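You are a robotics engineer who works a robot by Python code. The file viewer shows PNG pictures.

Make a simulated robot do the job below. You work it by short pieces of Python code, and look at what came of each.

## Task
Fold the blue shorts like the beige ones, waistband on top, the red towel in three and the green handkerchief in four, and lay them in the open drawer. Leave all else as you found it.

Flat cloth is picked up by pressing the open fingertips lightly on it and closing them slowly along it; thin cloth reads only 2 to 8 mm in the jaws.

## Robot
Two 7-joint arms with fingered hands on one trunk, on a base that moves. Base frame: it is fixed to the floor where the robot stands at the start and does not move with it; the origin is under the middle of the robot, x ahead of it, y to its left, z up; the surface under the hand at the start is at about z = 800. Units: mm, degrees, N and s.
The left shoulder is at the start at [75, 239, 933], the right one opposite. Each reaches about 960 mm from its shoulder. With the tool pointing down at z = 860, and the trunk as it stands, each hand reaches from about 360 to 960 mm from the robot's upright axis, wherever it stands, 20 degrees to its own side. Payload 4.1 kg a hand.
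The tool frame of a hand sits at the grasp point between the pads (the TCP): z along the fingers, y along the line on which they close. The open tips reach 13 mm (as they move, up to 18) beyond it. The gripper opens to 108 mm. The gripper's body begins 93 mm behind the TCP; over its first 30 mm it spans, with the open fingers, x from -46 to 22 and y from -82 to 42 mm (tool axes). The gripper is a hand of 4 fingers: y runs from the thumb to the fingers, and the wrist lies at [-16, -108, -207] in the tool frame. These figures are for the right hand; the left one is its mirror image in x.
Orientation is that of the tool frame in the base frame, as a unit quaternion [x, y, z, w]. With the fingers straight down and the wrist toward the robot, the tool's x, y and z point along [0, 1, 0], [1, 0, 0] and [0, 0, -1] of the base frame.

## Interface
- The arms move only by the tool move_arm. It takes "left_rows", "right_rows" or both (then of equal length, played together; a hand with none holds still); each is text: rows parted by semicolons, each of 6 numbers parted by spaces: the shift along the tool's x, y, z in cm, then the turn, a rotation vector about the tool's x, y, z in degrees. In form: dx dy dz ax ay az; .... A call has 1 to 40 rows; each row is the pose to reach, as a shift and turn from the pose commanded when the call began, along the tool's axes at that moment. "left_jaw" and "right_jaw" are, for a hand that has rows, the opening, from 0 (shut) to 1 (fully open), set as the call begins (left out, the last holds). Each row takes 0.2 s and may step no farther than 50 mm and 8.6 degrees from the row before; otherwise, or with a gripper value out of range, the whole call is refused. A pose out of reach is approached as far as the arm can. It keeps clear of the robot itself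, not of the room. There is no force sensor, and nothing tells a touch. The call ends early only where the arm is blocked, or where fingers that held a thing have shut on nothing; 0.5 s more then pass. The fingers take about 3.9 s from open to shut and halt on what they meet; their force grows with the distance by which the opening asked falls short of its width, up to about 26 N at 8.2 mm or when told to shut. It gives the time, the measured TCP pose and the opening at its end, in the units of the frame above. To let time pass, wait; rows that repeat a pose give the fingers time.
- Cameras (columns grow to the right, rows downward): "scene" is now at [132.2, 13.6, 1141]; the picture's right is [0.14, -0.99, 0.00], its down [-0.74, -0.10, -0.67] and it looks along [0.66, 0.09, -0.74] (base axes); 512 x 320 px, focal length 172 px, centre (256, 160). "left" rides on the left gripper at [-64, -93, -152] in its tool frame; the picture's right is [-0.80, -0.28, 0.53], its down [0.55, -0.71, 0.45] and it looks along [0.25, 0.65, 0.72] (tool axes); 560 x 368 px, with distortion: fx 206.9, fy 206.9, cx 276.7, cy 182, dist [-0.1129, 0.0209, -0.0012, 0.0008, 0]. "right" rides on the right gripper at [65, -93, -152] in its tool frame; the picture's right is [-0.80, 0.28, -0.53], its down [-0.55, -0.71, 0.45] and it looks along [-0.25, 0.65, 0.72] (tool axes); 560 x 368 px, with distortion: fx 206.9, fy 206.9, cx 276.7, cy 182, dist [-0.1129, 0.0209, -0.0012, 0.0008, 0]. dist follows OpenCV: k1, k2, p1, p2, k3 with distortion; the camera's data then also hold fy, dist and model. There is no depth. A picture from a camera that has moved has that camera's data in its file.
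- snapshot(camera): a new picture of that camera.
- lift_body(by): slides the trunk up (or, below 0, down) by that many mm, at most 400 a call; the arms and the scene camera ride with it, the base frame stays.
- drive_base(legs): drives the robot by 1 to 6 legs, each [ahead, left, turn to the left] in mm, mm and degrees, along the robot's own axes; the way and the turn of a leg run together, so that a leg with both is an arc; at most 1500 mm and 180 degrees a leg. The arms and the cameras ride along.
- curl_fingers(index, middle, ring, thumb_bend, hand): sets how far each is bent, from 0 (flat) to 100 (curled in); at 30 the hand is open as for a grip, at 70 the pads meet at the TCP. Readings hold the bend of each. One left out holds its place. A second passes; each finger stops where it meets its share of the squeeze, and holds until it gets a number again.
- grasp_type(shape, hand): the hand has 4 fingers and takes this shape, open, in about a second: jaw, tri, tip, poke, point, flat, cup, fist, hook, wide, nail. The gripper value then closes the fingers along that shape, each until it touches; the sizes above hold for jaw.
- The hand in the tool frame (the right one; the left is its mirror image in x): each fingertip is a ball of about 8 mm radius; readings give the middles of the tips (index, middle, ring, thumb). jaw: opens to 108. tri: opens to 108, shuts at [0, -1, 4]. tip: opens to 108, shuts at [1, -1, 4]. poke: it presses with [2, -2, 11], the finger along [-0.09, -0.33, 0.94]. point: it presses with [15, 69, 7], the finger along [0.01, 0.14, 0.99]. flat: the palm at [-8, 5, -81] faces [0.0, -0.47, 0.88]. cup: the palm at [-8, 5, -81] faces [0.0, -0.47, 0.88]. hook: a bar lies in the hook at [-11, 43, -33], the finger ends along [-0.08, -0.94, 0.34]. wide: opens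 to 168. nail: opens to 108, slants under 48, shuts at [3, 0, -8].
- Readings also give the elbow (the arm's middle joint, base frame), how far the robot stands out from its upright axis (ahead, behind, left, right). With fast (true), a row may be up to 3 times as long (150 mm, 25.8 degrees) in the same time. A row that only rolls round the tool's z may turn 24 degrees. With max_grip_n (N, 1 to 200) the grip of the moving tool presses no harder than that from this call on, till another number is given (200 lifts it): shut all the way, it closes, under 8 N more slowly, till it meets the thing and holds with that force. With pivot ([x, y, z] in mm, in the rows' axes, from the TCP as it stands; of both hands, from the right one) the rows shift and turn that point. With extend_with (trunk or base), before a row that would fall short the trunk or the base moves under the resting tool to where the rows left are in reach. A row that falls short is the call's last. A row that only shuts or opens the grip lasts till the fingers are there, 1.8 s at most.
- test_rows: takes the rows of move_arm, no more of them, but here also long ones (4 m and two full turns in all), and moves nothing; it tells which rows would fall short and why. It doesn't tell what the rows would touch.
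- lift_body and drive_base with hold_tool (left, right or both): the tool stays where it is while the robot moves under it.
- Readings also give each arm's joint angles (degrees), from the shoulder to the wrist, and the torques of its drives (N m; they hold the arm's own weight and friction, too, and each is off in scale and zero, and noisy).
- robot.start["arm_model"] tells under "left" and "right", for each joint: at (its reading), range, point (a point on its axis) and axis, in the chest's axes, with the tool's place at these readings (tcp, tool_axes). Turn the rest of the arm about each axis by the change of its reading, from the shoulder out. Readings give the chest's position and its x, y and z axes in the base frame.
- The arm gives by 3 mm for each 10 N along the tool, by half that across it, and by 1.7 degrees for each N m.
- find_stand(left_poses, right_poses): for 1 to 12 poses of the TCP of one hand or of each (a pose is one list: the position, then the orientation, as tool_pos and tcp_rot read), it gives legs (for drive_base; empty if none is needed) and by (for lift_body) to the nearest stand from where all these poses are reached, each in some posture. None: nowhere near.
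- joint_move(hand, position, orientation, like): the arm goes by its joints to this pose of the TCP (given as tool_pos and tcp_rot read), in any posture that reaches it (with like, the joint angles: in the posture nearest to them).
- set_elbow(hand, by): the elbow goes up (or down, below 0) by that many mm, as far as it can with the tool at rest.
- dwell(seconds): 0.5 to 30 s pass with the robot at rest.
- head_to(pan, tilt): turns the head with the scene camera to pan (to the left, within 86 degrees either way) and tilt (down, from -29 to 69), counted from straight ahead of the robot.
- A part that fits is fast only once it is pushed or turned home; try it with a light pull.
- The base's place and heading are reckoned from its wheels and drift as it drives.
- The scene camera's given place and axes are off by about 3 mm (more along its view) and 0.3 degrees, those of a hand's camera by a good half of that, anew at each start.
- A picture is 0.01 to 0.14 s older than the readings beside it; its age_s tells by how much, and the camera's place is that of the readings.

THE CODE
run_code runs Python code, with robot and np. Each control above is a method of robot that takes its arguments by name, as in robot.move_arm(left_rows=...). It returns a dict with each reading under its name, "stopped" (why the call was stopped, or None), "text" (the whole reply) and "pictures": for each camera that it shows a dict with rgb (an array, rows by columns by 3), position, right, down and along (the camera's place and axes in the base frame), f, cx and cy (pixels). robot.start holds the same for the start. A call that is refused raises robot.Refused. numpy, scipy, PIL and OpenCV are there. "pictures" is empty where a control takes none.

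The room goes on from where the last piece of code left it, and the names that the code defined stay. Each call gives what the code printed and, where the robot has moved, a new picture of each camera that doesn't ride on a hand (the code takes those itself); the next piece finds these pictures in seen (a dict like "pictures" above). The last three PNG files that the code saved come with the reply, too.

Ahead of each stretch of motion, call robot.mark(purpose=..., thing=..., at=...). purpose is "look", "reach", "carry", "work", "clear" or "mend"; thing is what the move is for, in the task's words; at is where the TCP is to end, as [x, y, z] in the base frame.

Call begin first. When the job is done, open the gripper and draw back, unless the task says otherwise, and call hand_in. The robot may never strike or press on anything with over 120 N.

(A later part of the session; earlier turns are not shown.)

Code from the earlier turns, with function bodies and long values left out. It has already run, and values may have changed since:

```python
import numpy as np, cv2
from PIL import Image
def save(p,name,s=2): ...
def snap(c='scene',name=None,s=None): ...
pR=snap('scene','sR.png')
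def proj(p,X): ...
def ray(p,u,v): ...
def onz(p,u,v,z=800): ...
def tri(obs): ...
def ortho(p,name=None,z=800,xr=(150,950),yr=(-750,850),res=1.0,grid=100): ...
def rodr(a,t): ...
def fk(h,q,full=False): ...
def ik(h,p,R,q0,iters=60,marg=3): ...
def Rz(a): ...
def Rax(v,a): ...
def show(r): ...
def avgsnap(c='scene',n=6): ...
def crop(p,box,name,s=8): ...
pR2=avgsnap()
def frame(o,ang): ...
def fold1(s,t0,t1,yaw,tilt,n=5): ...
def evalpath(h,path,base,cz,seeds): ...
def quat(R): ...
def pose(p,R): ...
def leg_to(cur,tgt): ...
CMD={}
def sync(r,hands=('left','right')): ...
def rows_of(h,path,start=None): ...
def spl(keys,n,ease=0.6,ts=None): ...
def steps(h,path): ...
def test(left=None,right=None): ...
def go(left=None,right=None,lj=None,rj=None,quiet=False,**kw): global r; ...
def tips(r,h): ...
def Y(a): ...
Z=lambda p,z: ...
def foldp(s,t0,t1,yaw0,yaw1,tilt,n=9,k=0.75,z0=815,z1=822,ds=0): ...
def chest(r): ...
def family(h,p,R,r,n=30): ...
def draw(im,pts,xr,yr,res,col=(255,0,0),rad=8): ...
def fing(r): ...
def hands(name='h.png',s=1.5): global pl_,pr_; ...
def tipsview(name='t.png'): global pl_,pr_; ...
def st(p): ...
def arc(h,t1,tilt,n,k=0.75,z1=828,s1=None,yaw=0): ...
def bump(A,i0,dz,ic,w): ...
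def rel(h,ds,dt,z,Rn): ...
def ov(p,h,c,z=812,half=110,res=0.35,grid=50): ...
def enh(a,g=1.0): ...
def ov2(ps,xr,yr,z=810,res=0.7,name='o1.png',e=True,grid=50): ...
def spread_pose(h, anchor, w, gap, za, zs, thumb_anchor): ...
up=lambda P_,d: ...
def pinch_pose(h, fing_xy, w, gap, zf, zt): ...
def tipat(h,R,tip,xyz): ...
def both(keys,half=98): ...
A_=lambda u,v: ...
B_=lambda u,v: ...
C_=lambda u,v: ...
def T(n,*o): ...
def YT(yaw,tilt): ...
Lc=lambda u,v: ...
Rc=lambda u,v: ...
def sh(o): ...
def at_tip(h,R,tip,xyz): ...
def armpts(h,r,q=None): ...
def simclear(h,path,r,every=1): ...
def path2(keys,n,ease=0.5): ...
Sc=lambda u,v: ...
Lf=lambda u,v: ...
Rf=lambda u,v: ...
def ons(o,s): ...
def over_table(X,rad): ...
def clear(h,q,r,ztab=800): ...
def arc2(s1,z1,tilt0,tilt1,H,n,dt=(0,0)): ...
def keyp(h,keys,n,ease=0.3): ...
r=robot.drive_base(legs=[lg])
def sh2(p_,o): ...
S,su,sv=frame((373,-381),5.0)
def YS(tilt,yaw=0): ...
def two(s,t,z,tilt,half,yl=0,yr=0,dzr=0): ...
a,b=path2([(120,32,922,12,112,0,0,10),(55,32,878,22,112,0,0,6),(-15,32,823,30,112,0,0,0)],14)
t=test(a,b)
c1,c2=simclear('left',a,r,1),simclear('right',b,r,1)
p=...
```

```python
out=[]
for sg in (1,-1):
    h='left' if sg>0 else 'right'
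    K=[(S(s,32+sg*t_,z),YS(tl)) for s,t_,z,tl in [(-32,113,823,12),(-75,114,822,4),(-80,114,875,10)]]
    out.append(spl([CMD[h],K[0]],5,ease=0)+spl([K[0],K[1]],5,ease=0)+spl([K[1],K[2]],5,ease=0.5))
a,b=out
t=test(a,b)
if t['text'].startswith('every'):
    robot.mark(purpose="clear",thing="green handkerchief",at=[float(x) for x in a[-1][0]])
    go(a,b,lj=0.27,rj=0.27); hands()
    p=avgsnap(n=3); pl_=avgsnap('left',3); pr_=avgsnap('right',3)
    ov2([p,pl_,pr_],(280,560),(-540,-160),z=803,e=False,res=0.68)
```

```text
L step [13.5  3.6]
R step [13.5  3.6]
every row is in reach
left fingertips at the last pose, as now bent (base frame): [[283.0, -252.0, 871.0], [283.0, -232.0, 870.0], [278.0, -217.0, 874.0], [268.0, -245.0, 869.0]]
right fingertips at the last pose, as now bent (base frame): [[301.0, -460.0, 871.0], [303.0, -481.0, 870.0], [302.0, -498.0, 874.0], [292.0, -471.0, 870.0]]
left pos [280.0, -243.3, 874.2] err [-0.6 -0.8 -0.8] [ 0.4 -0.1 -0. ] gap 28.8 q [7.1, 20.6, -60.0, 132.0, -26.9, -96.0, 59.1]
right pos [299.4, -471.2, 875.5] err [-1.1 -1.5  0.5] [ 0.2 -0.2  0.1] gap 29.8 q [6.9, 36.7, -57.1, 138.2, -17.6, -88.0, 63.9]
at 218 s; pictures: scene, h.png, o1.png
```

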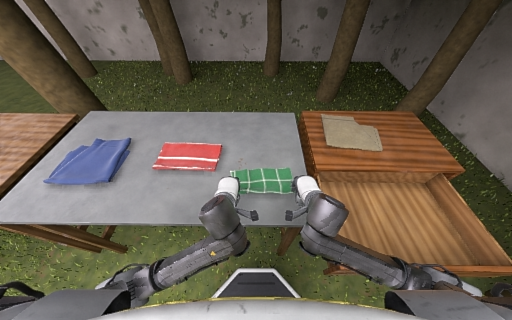

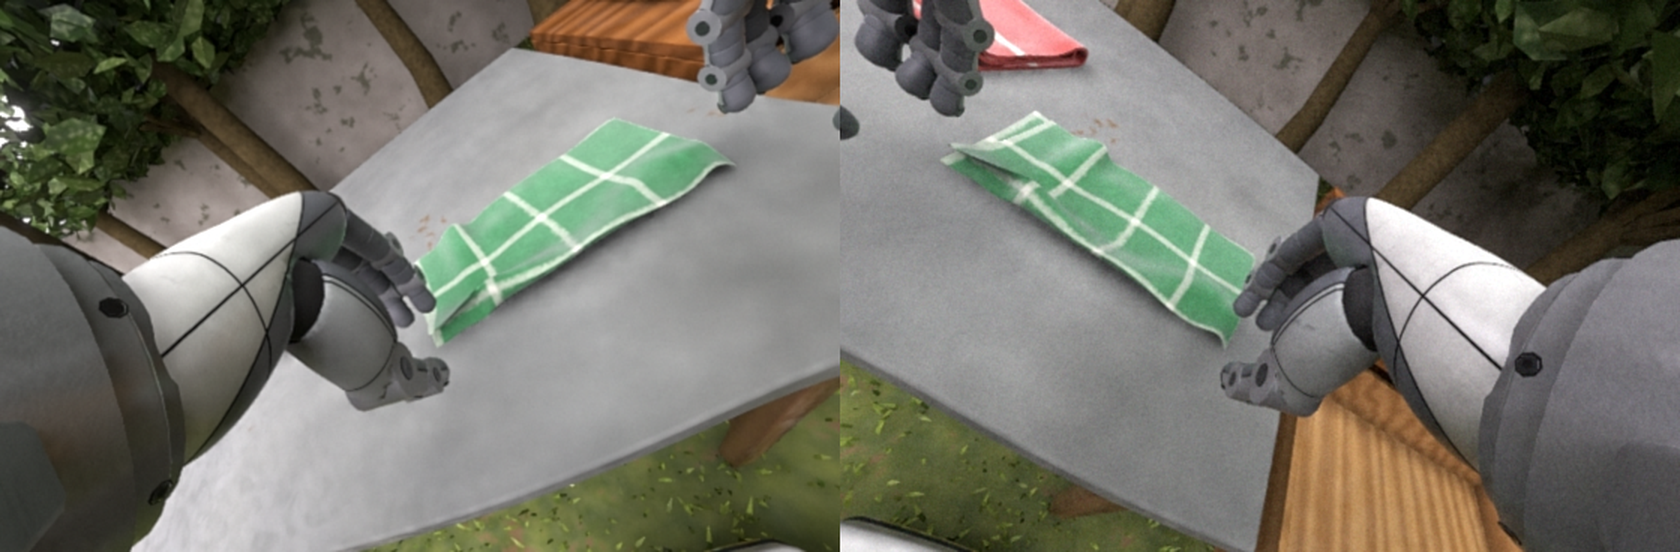

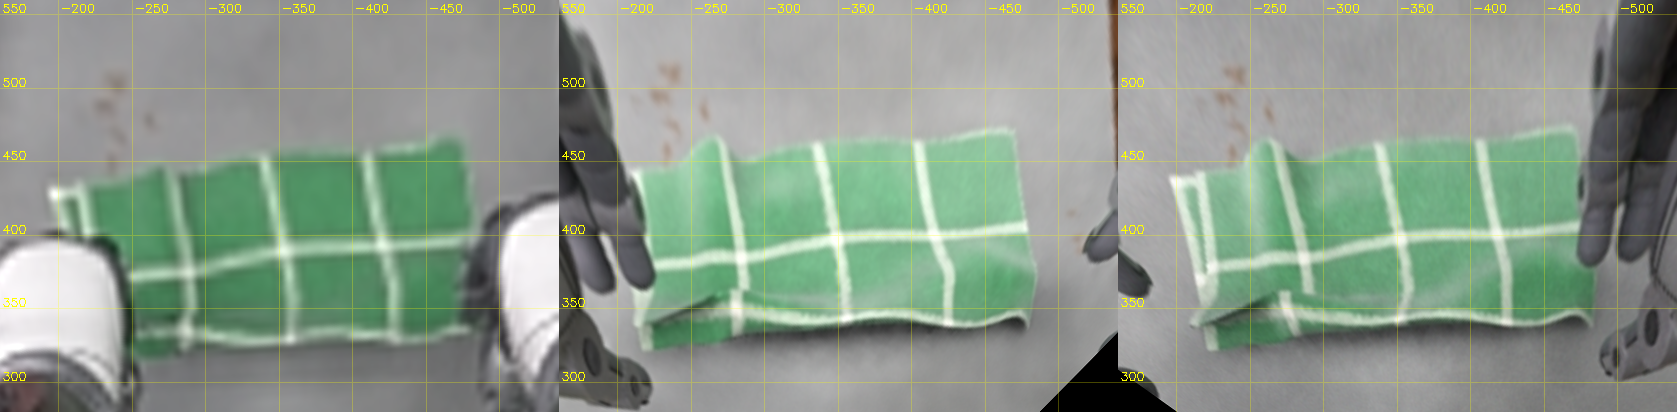

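```python
print([np.round(onz(pR,u/3,v/3,0)) for u,v in [(1045,455),(1260,458),(1410,540)]])
S,su,sv=frame((401.5,-343),9.0)
RLh=Y(9-90); RRh=Y(9+90)
for nm,(sl,sr) in {'left far':(33,-52),'right far':(-52,33)}.items():
    gL=S(sl,0,810.); gR=S(sr,0,810.)
    a=spl([CMD['left'],(Z(gL,900)+[0,60,0],Y(-50)),(Z(gL,850),RLh),(gL,RLh)],22); b=spl([CMD['right'],(Z(gR,900)+[0,-60,0],Y(60)),(Z(gR,850),RRh),(gR,RRh)],22)
    print(nm); t=test(a+[(Z(gL,950),RLh)],b+[(Z(gR,950),RRh)])
```

```text
[array([  -48., -1791.,     0.]), array([ -708., -2159.,     0.]), array([-1051., -1915.,     0.])]
left far
L step [140.    5.7]
R step [140.    6.2]
every row is in reach
left fingertips at the last pose, as now bent (base frame): [[428.0, -363.0, 946.0], [446.0, -359.0, 946.0], [464.0, -357.0, 950.0], [431.0, -316.0, 947.0]]
right fingertips at the last pose, as now bent (base frame): [[337.0, -332.0, 946.0], [355.0, -328.0, 946.0], [373.0, -326.0, 950.0], [353.0, -375.0, 947.0]]
right far
L step [140.    5.7]
R step [140.    6.2]
every row is in reach
left fingertips at the last pose, as now bent (base frame): [[344.0, -377.0, 945.0], [362.0, -373.0, 946.0], [380.0, -371.0, 950.0], [347.0, -330.0, 947.0]]
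right fingertips at the last pose, as now bent (base frame): [[420.0, -319.0, 946.0], [439.0, -315.0, 946.0], [457.0, -312.0, 950.0], [437.0, -362.0, 947.0]]
at 218 s; pictures: scene
```

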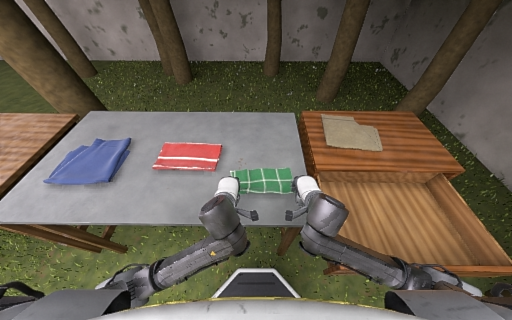

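```python
gL=S(42,2,809.5); gR=S(-47,2,811.3); RLh=YT(9-90,1); RRh=YT(9+90,1)
a=spl([CMD['left'],(Z(gL,890)+[-20,55,0],Y(-50)),(Z(gL,840),RLh)],17); b=spl([CMD['right'],(Z(gR,890)+[-10,-60,0],Y(60)),(Z(gR,840),RRh)],17)
t=test(a,b)
if t['text'].startswith('every'):
    robot.mark(purpose="reach",thing="green handkerchief",at=[float(x) for x in gL])
    go(a,b,lj=0.54,rj=0.54); fing(r)
    pl_=avgsnap('left',3); pr_=avgsnap('right',3); hands()
    A=ov(pl_,'left',(400,-340),z=803,half=160,res=0.45); B=ov(pr_,'right',(400,-340),z=803,half=160,res=0.45)
    Image.fromarray(np.hstack([A,B])).save('o1.png')
```

```text
L step [17.9  6.9]
R step [13.1  7.5]
every row is in reach
left fingertips at the last pose, as now bent (base frame): [[437.0, -359.0, 836.0], [455.0, -356.0, 836.0], [473.0, -354.0, 840.0], [440.0, -312.0, 837.0]]
right fingertips at the last pose, as now bent (base frame): [[341.0, -329.0, 837.0], [360.0, -325.0, 837.0], [378.0, -323.0, 841.0], [358.0, -372.0, 837.0]]
left pos [442.8, -335.7, 839.4] err [ 0.1 -1.2 -0.6] [0.1 0.1 0.1] gap 56.6 q [46.1, 28.6, -56.9, 98.0, 66.5, -60.1, -20.4]
right pos [354.0, -349.8, 840.2] err [-0.8 -1.4  0.2] [0.  0.2 0.2] gap 55.7 q [49.8, 44.2, -70.9, 115.0, 74.1, -49.9, -22.8]
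left [[-9.5, 36.7, 4.4], [8.8, 36.7, 3.3], [28.9, 37.5, 1.6], [4.3, -37.1, 3.1]] [48.0, 48.0, 48.0, 50.0] [827.6 828.7 830.4 827.7] [25.53, 3.8, 10.36, 9.72, -0.63, 0.94, 0.0]
right [[9.0, 36.7, 4.2], [-10.0, 37.1, 3.7], [-27.5, 37.5, 0.5], [-3.5, -37.0, 3.0]] [49.0, 48.0, 49.0, 49.0] [828.7 829.2 832.3 828.5] [17.88, 5.46, 6.84, 5.19, -0.28, 0.66, -0.05]
at 222 s; pictures: scene, h.png, o1.png
```

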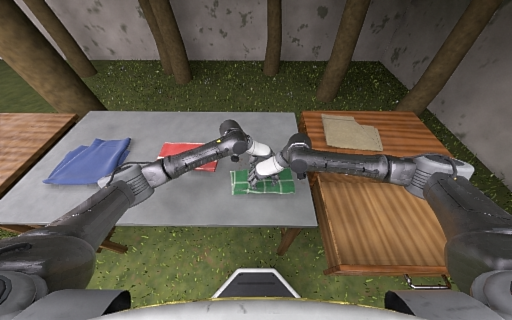

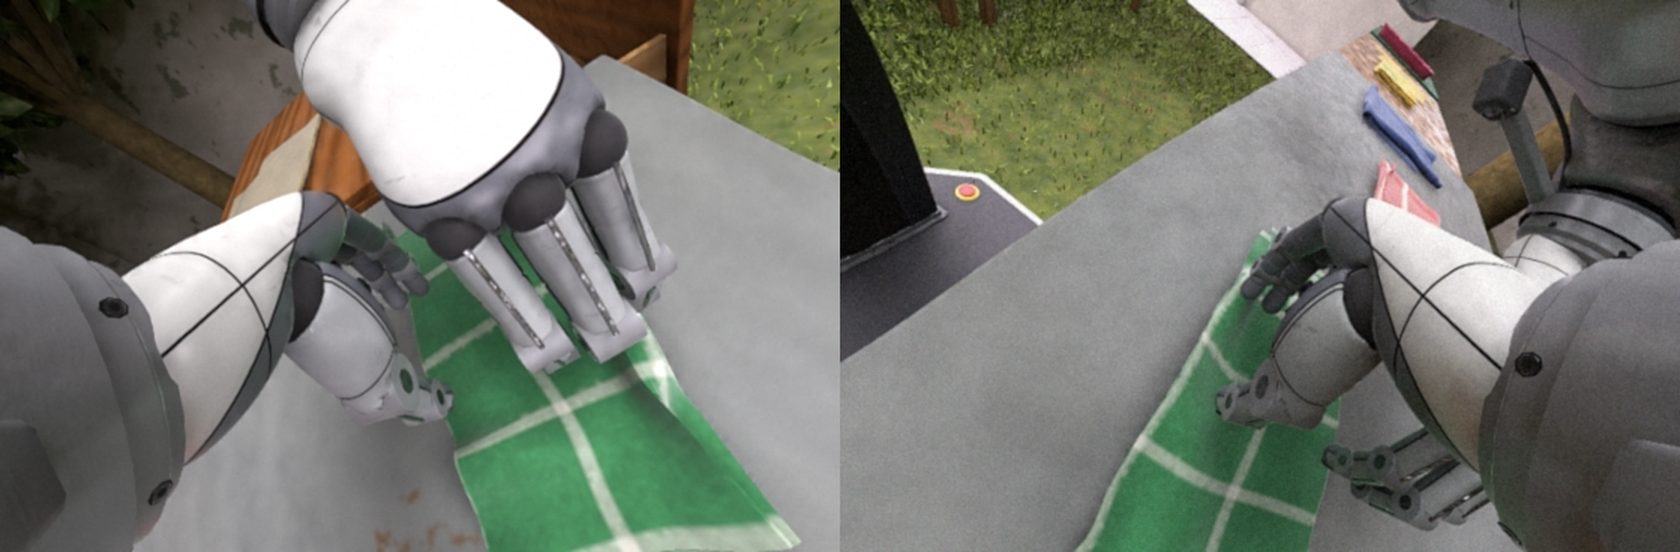

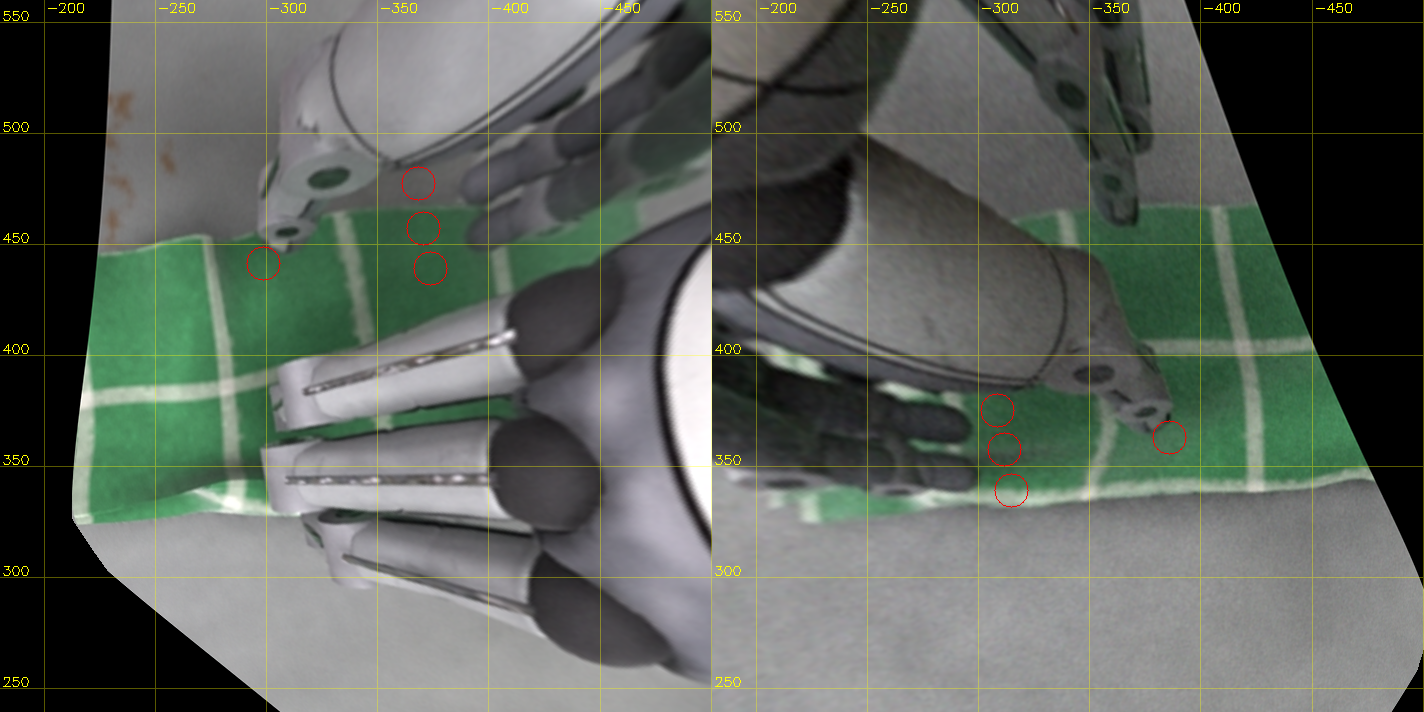

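```python
gL=S(39,3,809.5); gR=S(-47,3,811.0)
robot.mark(purpose="work",thing="green handkerchief",at=[float(x) for x in gL])
go(spl([CMD['left'],(gL,RLh)],5,ease=1),spl([CMD['right'],(gR,RRh)],5,ease=1)); fing(r)
go([(gL,RLh)]*13,[(gR,RRh)]*13,lj=0,rj=0); fing(r); hands('h0.png')
go(spl([CMD['left'],(Z(gL,865),RLh)],6),spl([CMD['right'],(Z(gR,865),RRh)],6)); fing(r); hands()
p=avgsnap(n=3); crop(p,(210,130,330,220),'c1.png',8)
```

```text
left pos [439.4, -334.6, 811.8] err [-0.2 -0.7  2.3] [ 0.3 -0.1  0.2] gap 57.6 q [44.4, 27.5, -58.1, 95.4, 65.2, -57.9, -22.5]
right pos [353.2, -348.6, 813.9] err [-1.4 -1.2  2.9] [-0.2  0.  -0.1] gap 56.3 q [48.1, 42.4, -72.1, 112.0, 72.7, -48.5, -24.5]
left [[-9.5, 36.7, 4.4], [8.8, 36.7, 3.3], [28.9, 37.5, 1.6], [4.3, -37.1, 3.1]] [48.0, 48.0, 48.0, 49.0] [799.8 801.  802.7 800.3] [21.53, 3.41, 6.31, 7.38, -0.22, 0.2, 0.11]
right [[9.0, 36.7, 4.2], [-10.0, 37.1, 3.7], [-27.5, 37.5, 0.5], [-4.4, -37.9, 4.0]] [49.0, 48.0, 49.0, 49.0] [802.2 802.7 805.9 801.4] [16.29, 4.4, 4.79, 3.34, -0.37, 0.5, -0.16]
left pos [439.4, -335.0, 812.4] err [-0.2 -1.1  2.9] [ 0.1 -0.   0.3] gap 0.0 q [44.4, 27.5, -57.9, 95.5, 65.4, -57.9, -22.5]
right pos [354.3, -347.2, 815.5] err [-0.3  0.2  4.5] [0.1 0.  0.1] gap 0.0 q [48.2, 42.5, -71.9, 111.9, 73.2, -48.3, -25.0]
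left [[-9.9, 1.4, 3.7], [6.6, 2.2, 4.8], [26.7, 0.0, -0.2], [-0.4, -12.7, 3.6]] [70.0, 71.0, 72.0, 68.0] [800.7 799.6 804.6 800.6] [21.01, 4.74, 6.55, 6.17, -0.68, 0.21, -0.23]
right [[9.3, 3.1, 5.3], [-13.0, 4.1, 5.6], [-28.0, 2.7, 1.1], [-0.1, -12.5, 3.4]] [70.0, 71.0, 71.0, 67.0] [802.3 802.  806.4 803.8] [12.84, 5.76, 2.11, 3.19, 0.22, -0.56, -0.1]
left pos [439.3, -334.9, 865.1] err [-0.3 -1.   0.1] [0.1 0.1 0.3] gap 0.0 q [47.0, 29.8, -55.8, 101.3, 66.9, -62.0, -17.8]
right pos [354.2, -349.3, 865.9] err [-0.4 -1.9  0.9] [0.  0.2 0.1] gap 0.0 q [51.8, 45.5, -70.3, 117.4, 75.4, -50.8, -20.7]
left [[-9.9, 1.4, 3.7], [6.6, 2.2, 4.8], [26.7, 0.0, -0.2], [-0.4, -12.7, 3.6]] [70.0, 71.0, 72.0, 68.0] [853.4 852.3 857.3 853.3] [25.14, 5.05, 10.2, 8.05, -0.74, 0.88, -0.13]
right [[9.6, 2.8, 4.0], [-13.0, 4.1, 5.6], [-28.0, 2.7, 1.1], [0.1, -12.2, 3.0]] [70.0, 71.0, 71.0, 68.0] [854.  852.3 856.8 854.7] [17.71, 5.51, 6.55, 4.58, 0.0, 0.56, -0.07]
at 230 s; pictures: scene, h0.png, h.png, c1.png
```

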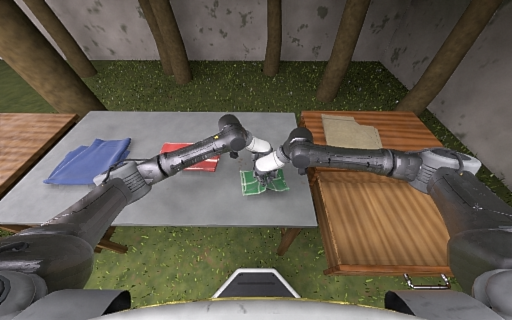

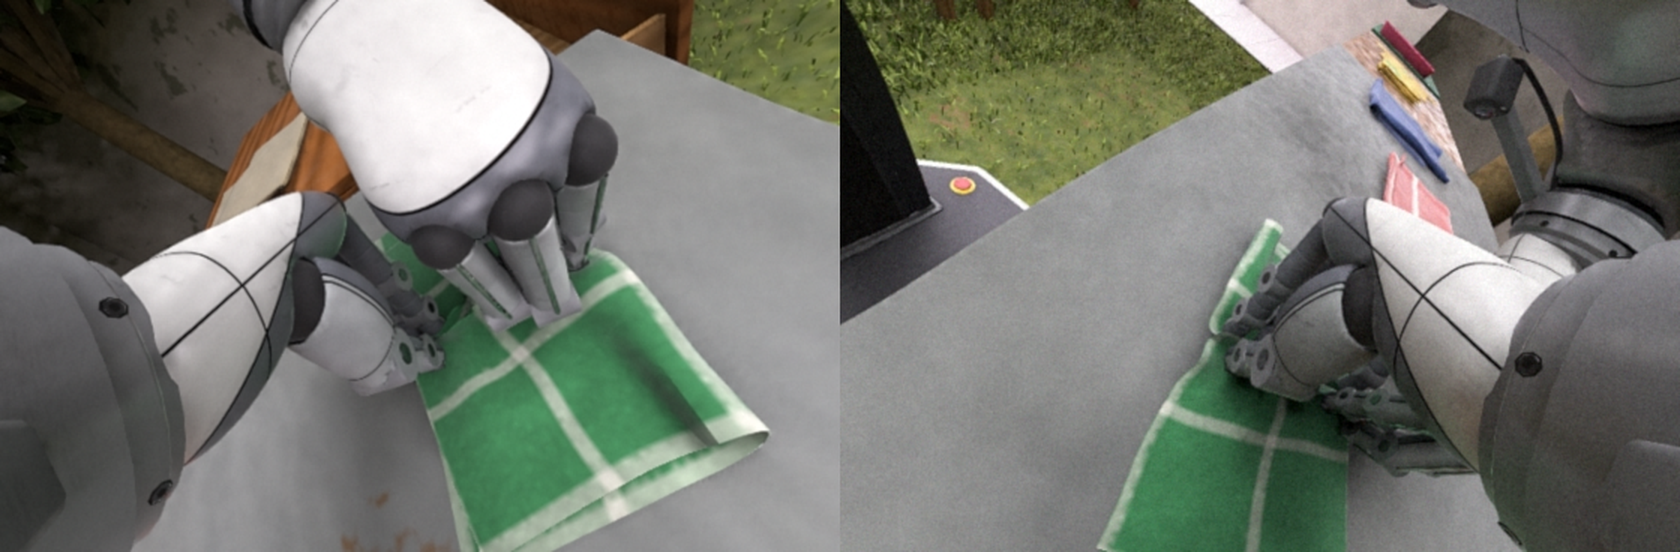

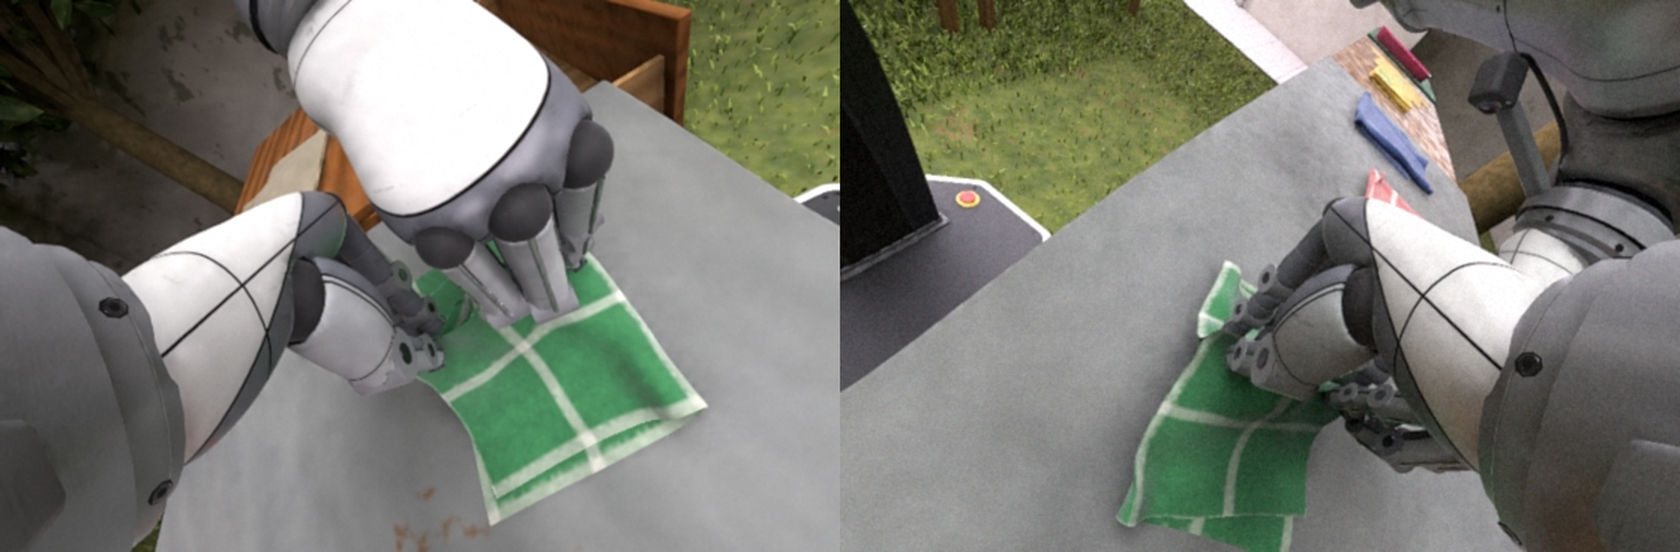

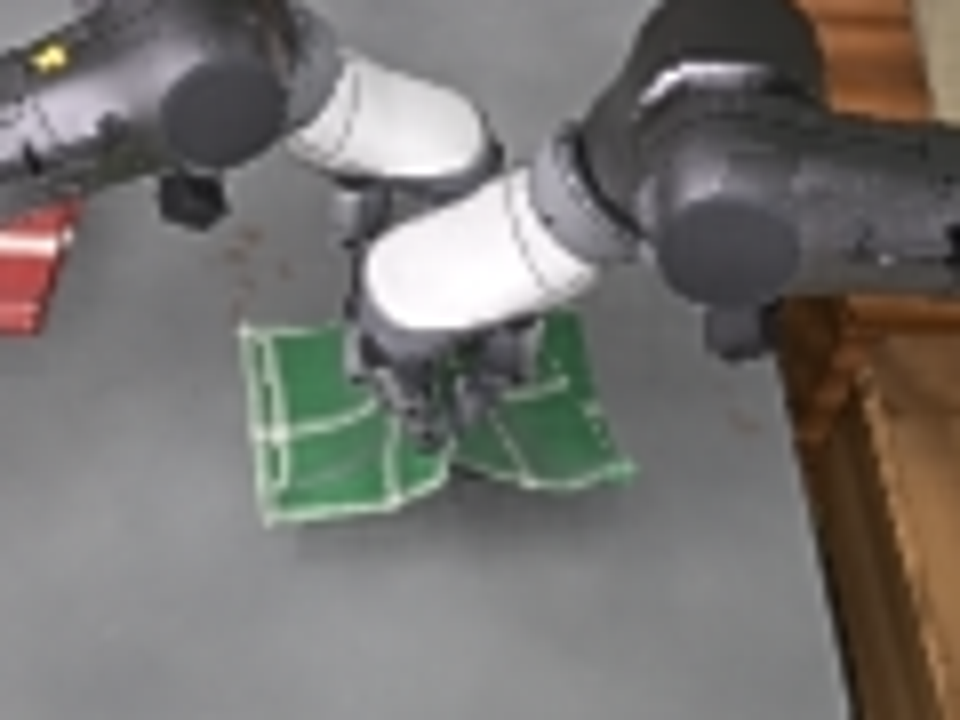

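```python
go(spl([CMD['left'],(Z(gL,950),RLh)],7),spl([CMD['right'],(Z(gR,950),RRh)],7)); hands()
p=avgsnap(n=3); crop(p,(210,130,330,220),'c1.png',8)
qL=np.array(r['left_joint angles']); qR=np.array(r['right_joint angles'])
def hankpath(xn,y0,y1,lean,roll):
    L=[];Rr=[]
    for k,(yy,z) in enumerate([(y0,900),(y0,725),((y0+y1)/2,680),(y1,615)]):
        Rl_=Rax([0,1,0],lean); Ro=Rax([1,0,0],roll*k/3)
        L.append((np.array([xn+86,yy+5,z]),Rl_@Ro@Y(-86.5))); Rr.append((np.array([xn,yy,z]),Rl_@Ro@Y(93.5)))
    return L,Rr
for bx in (-215,-260,-300):
  for cz in (1263,1160):
    L,Rr=hankpath(185,-1130,-990,14,-15)
    bl=evalpath('left',L,(bx,-1040,3.3),cz,[qL]); br=evalpath('right',Rr,(bx,-1040,3.3),cz,[qR])
    print(bx,cz,round(bl[1],1),round(bl[2]),round(br[1],1),round(br[2]))
```

```text
left pos [439.5, -335.7, 949.5] err [-0.1 -1.8 -0.5] [0.1 0.1 0.3] gap 0.0 q [52.5, 32.5, -51.9, 107.6, 71.3, -68.0, -11.7]
right pos [353.8, -348.8, 949.6] err [-0.8 -1.4 -0.4] [0.  0.2 0.1] gap 0.0 q [57.9, 49.1, -65.4, 123.7, 81.7, -55.4, -15.5]
-215 1263 0.0 37 0.6 12
-215 1160 0.0 35 4.2 8
-260 1263 0.0 34 0.0 20
-260 1160 0.0 39 0.3 14
-300 1263 6.1 20 0.0 27
-300 1160 0.0 37 0.0 22
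at 234 s; pictures: scene, h.png, c1.png
```

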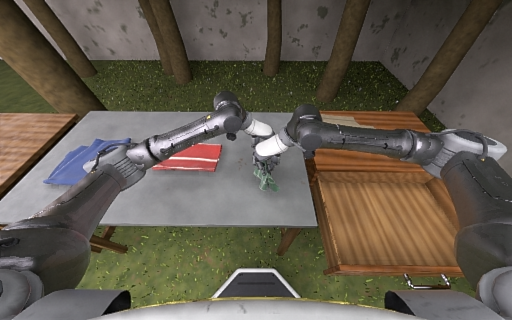

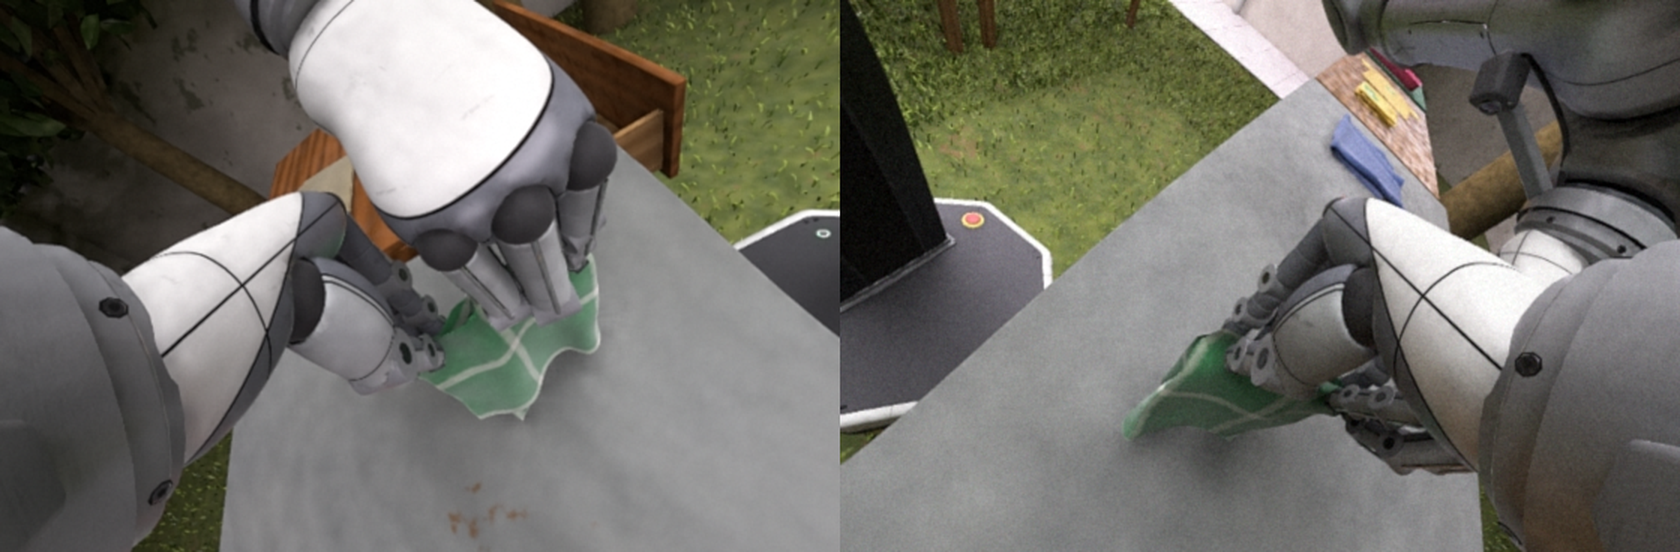

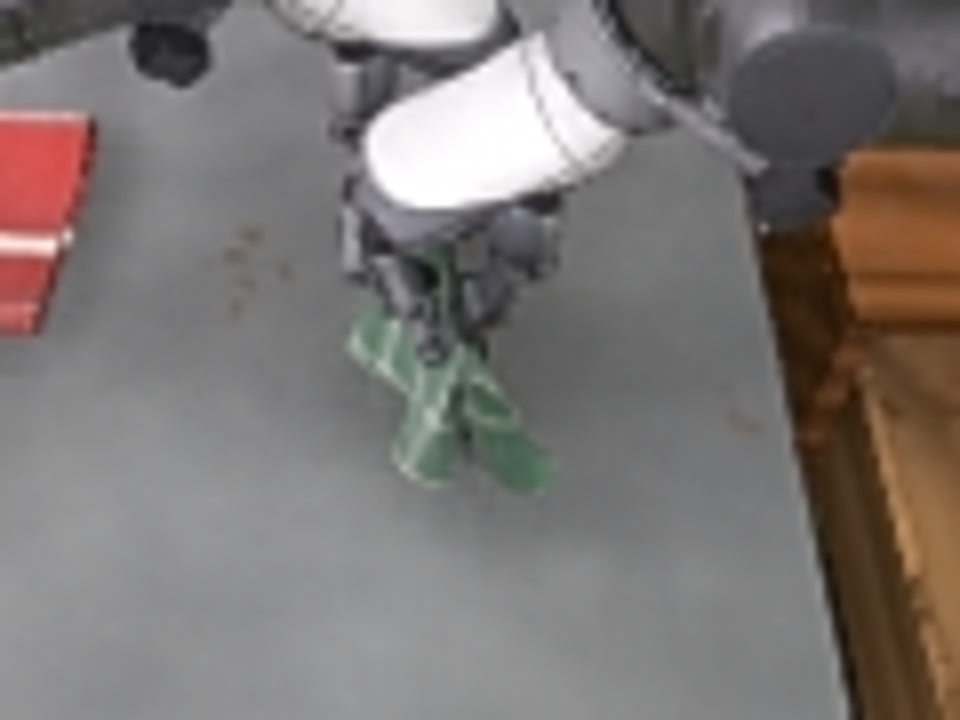

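```python
print(r['right_elbow'],r['stands out'])
for z in (0,600,900,1200,1400): print(z,np.round(proj(pR2,[-48,-1860,z])*3),np.round(proj(pR,[-48,-1860,z])*3))
```

```text
[268.0, -781.0, 1164.0] [630.0, 290.0, 440.0, 530.0]
0 [1154.  590.] [1048.  445.]
600 [1257.  457.] [1125.  279.]
900 [1332.  360.] [1182.  156.]
1200 [1434.  229.] [1260.  -12.]
1400 [1525.  111.] [1331. -164.]
at 234 s; pictures: none, as the robot has not moved
```

```python
robot.mark(purpose="carry",thing="green handkerchief",at=[245,-1025,950])
lg=leg_to(r['robot x, y, heading'],(-250,-1025,3.4)); print(lg)
r=robot.drive_base(legs=[lg]); show(r); sync(r)
pD=avgsnap(n=4); save(pD,'s.png',3); hands(); pDl,pDr=pl_,pr_
```

```text
[-147.43777004480648, -669.347952083916, -0.20000000000000018]
stopped None
clock 238.0
left_tool_pos [327.5, -1036.1, 949.5]
left_tcp_rot [0.997, 0.077, 0.0, 0.008]
left_finger_gap 0.0
left_joint angles [52.5, 32.5, -51.9, 107.6, 71.3, -68.0, -11.7]
left_elbow [123.0, -650.0, 1092.0]
right_tool_pos [241.1, -1048.3, 950.0]
right_tcp_rot [-0.075, 0.997, 0.009, -0.002]
right_finger_gap 0.0
right_joint angles [57.8, 49.1, -65.4, 123.8, 81.6, -55.4, -15.4]
right_elbow [152.1, -1480.0, 1164.0]
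robot x, y, heading [-256.0, -1045.5, 2.9]
chest position [-248.7, -1043.6, 1264.1]
at 239 s; pictures: scene, s.png, h.png
```

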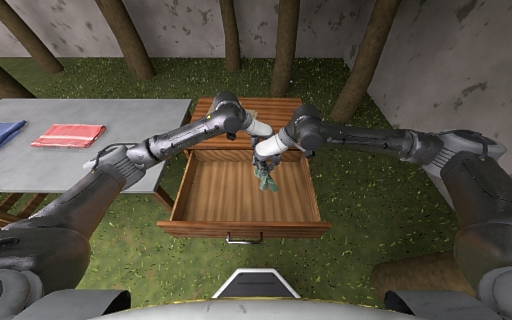

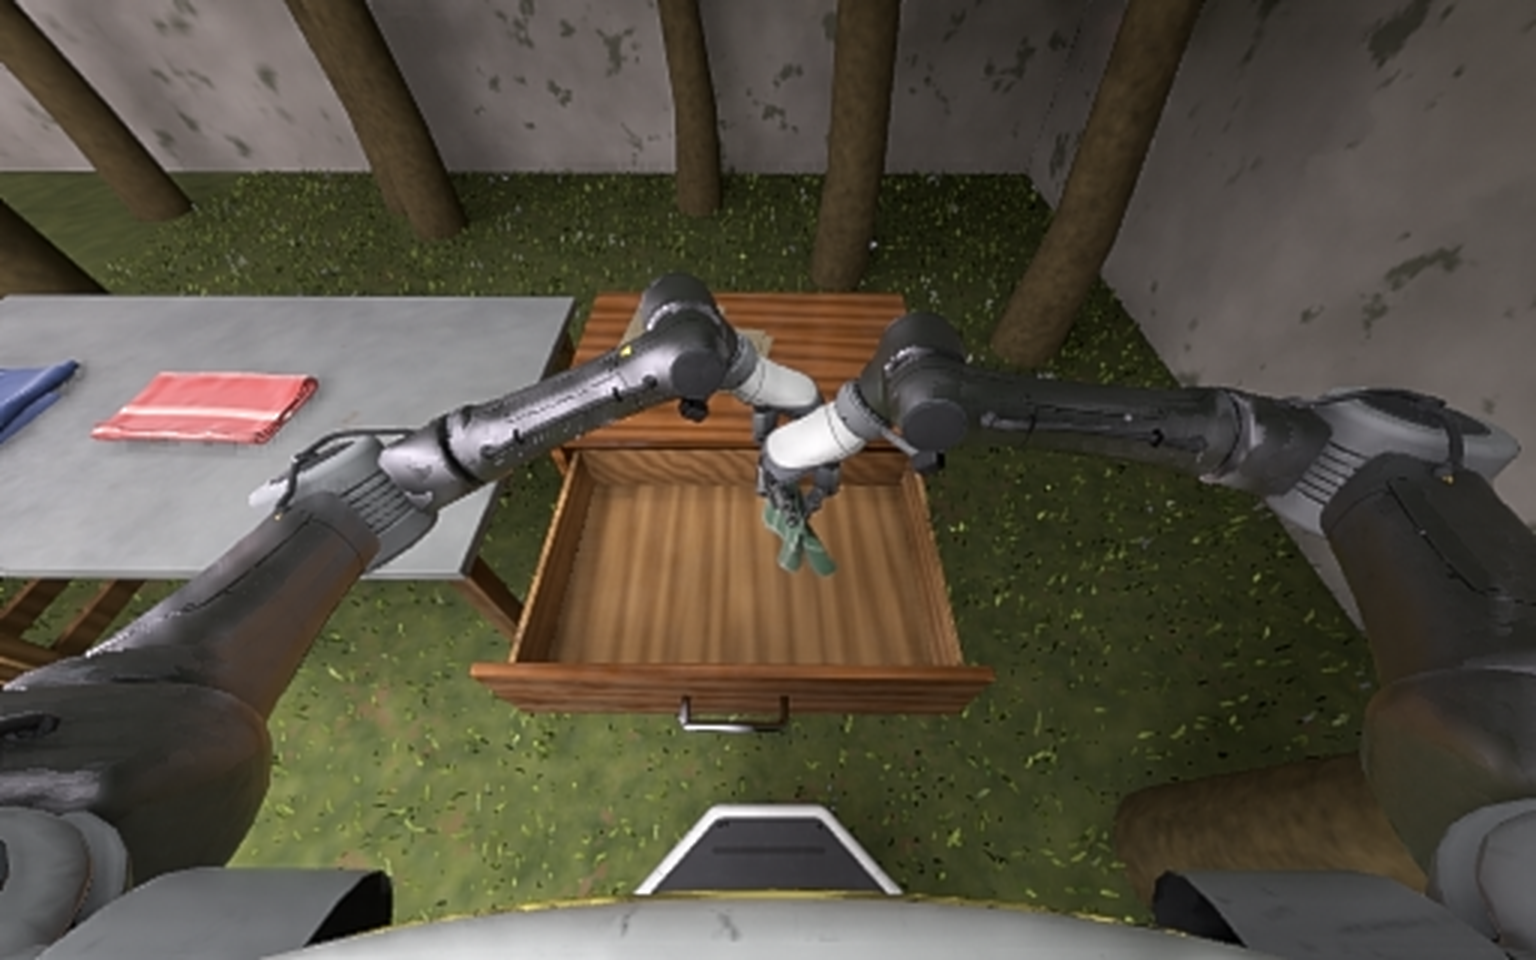

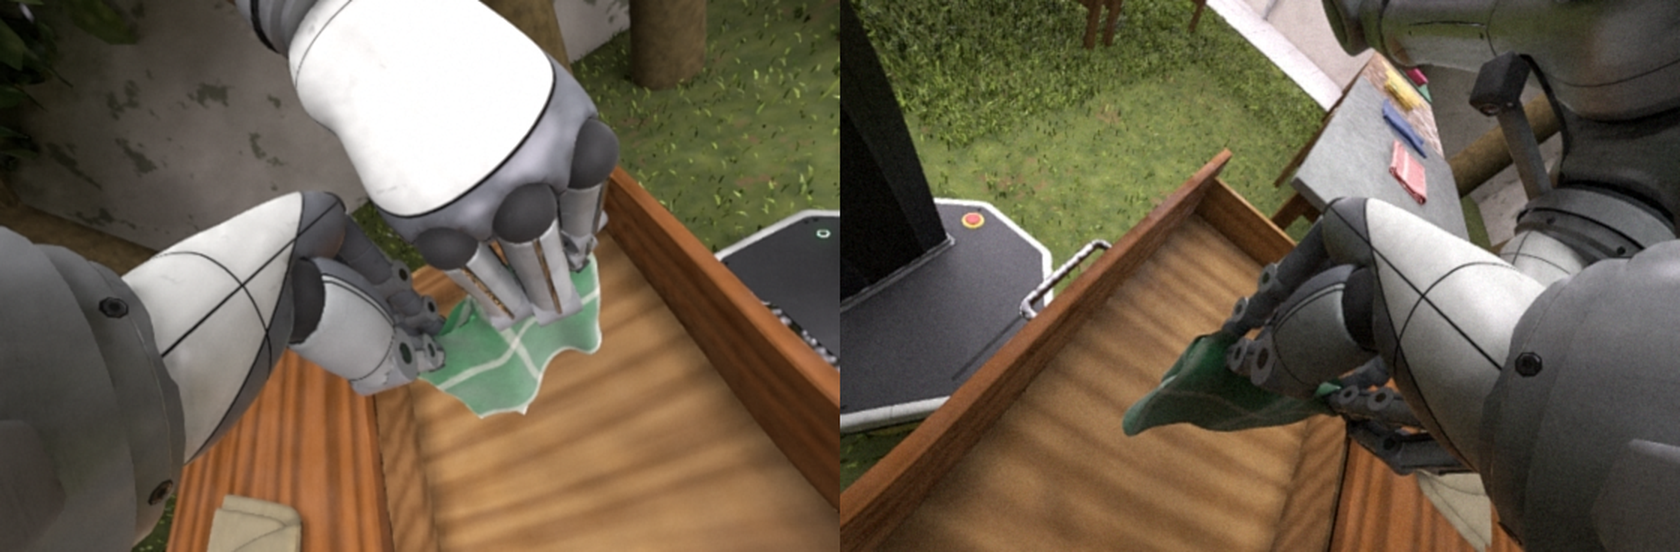

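```python
pDl=avgsnap('left',5); pDr=avgsnap('right',5)
def gam(p_,g=0.7): q=dict(p_); q['rgb']=(255*(p_['rgb']/255.)**g).astype(np.uint8); return q
crop(gam(pDl),(220,90,560,368),'c1.png',4); crop(gam(pDr),(0,90,380,368),'c2.png',4); crop(gam(pD),(150,135,340,250),'c3.png',8)
```

```text
at 239 s; pictures: c1.png, c2.png, c3.png
```

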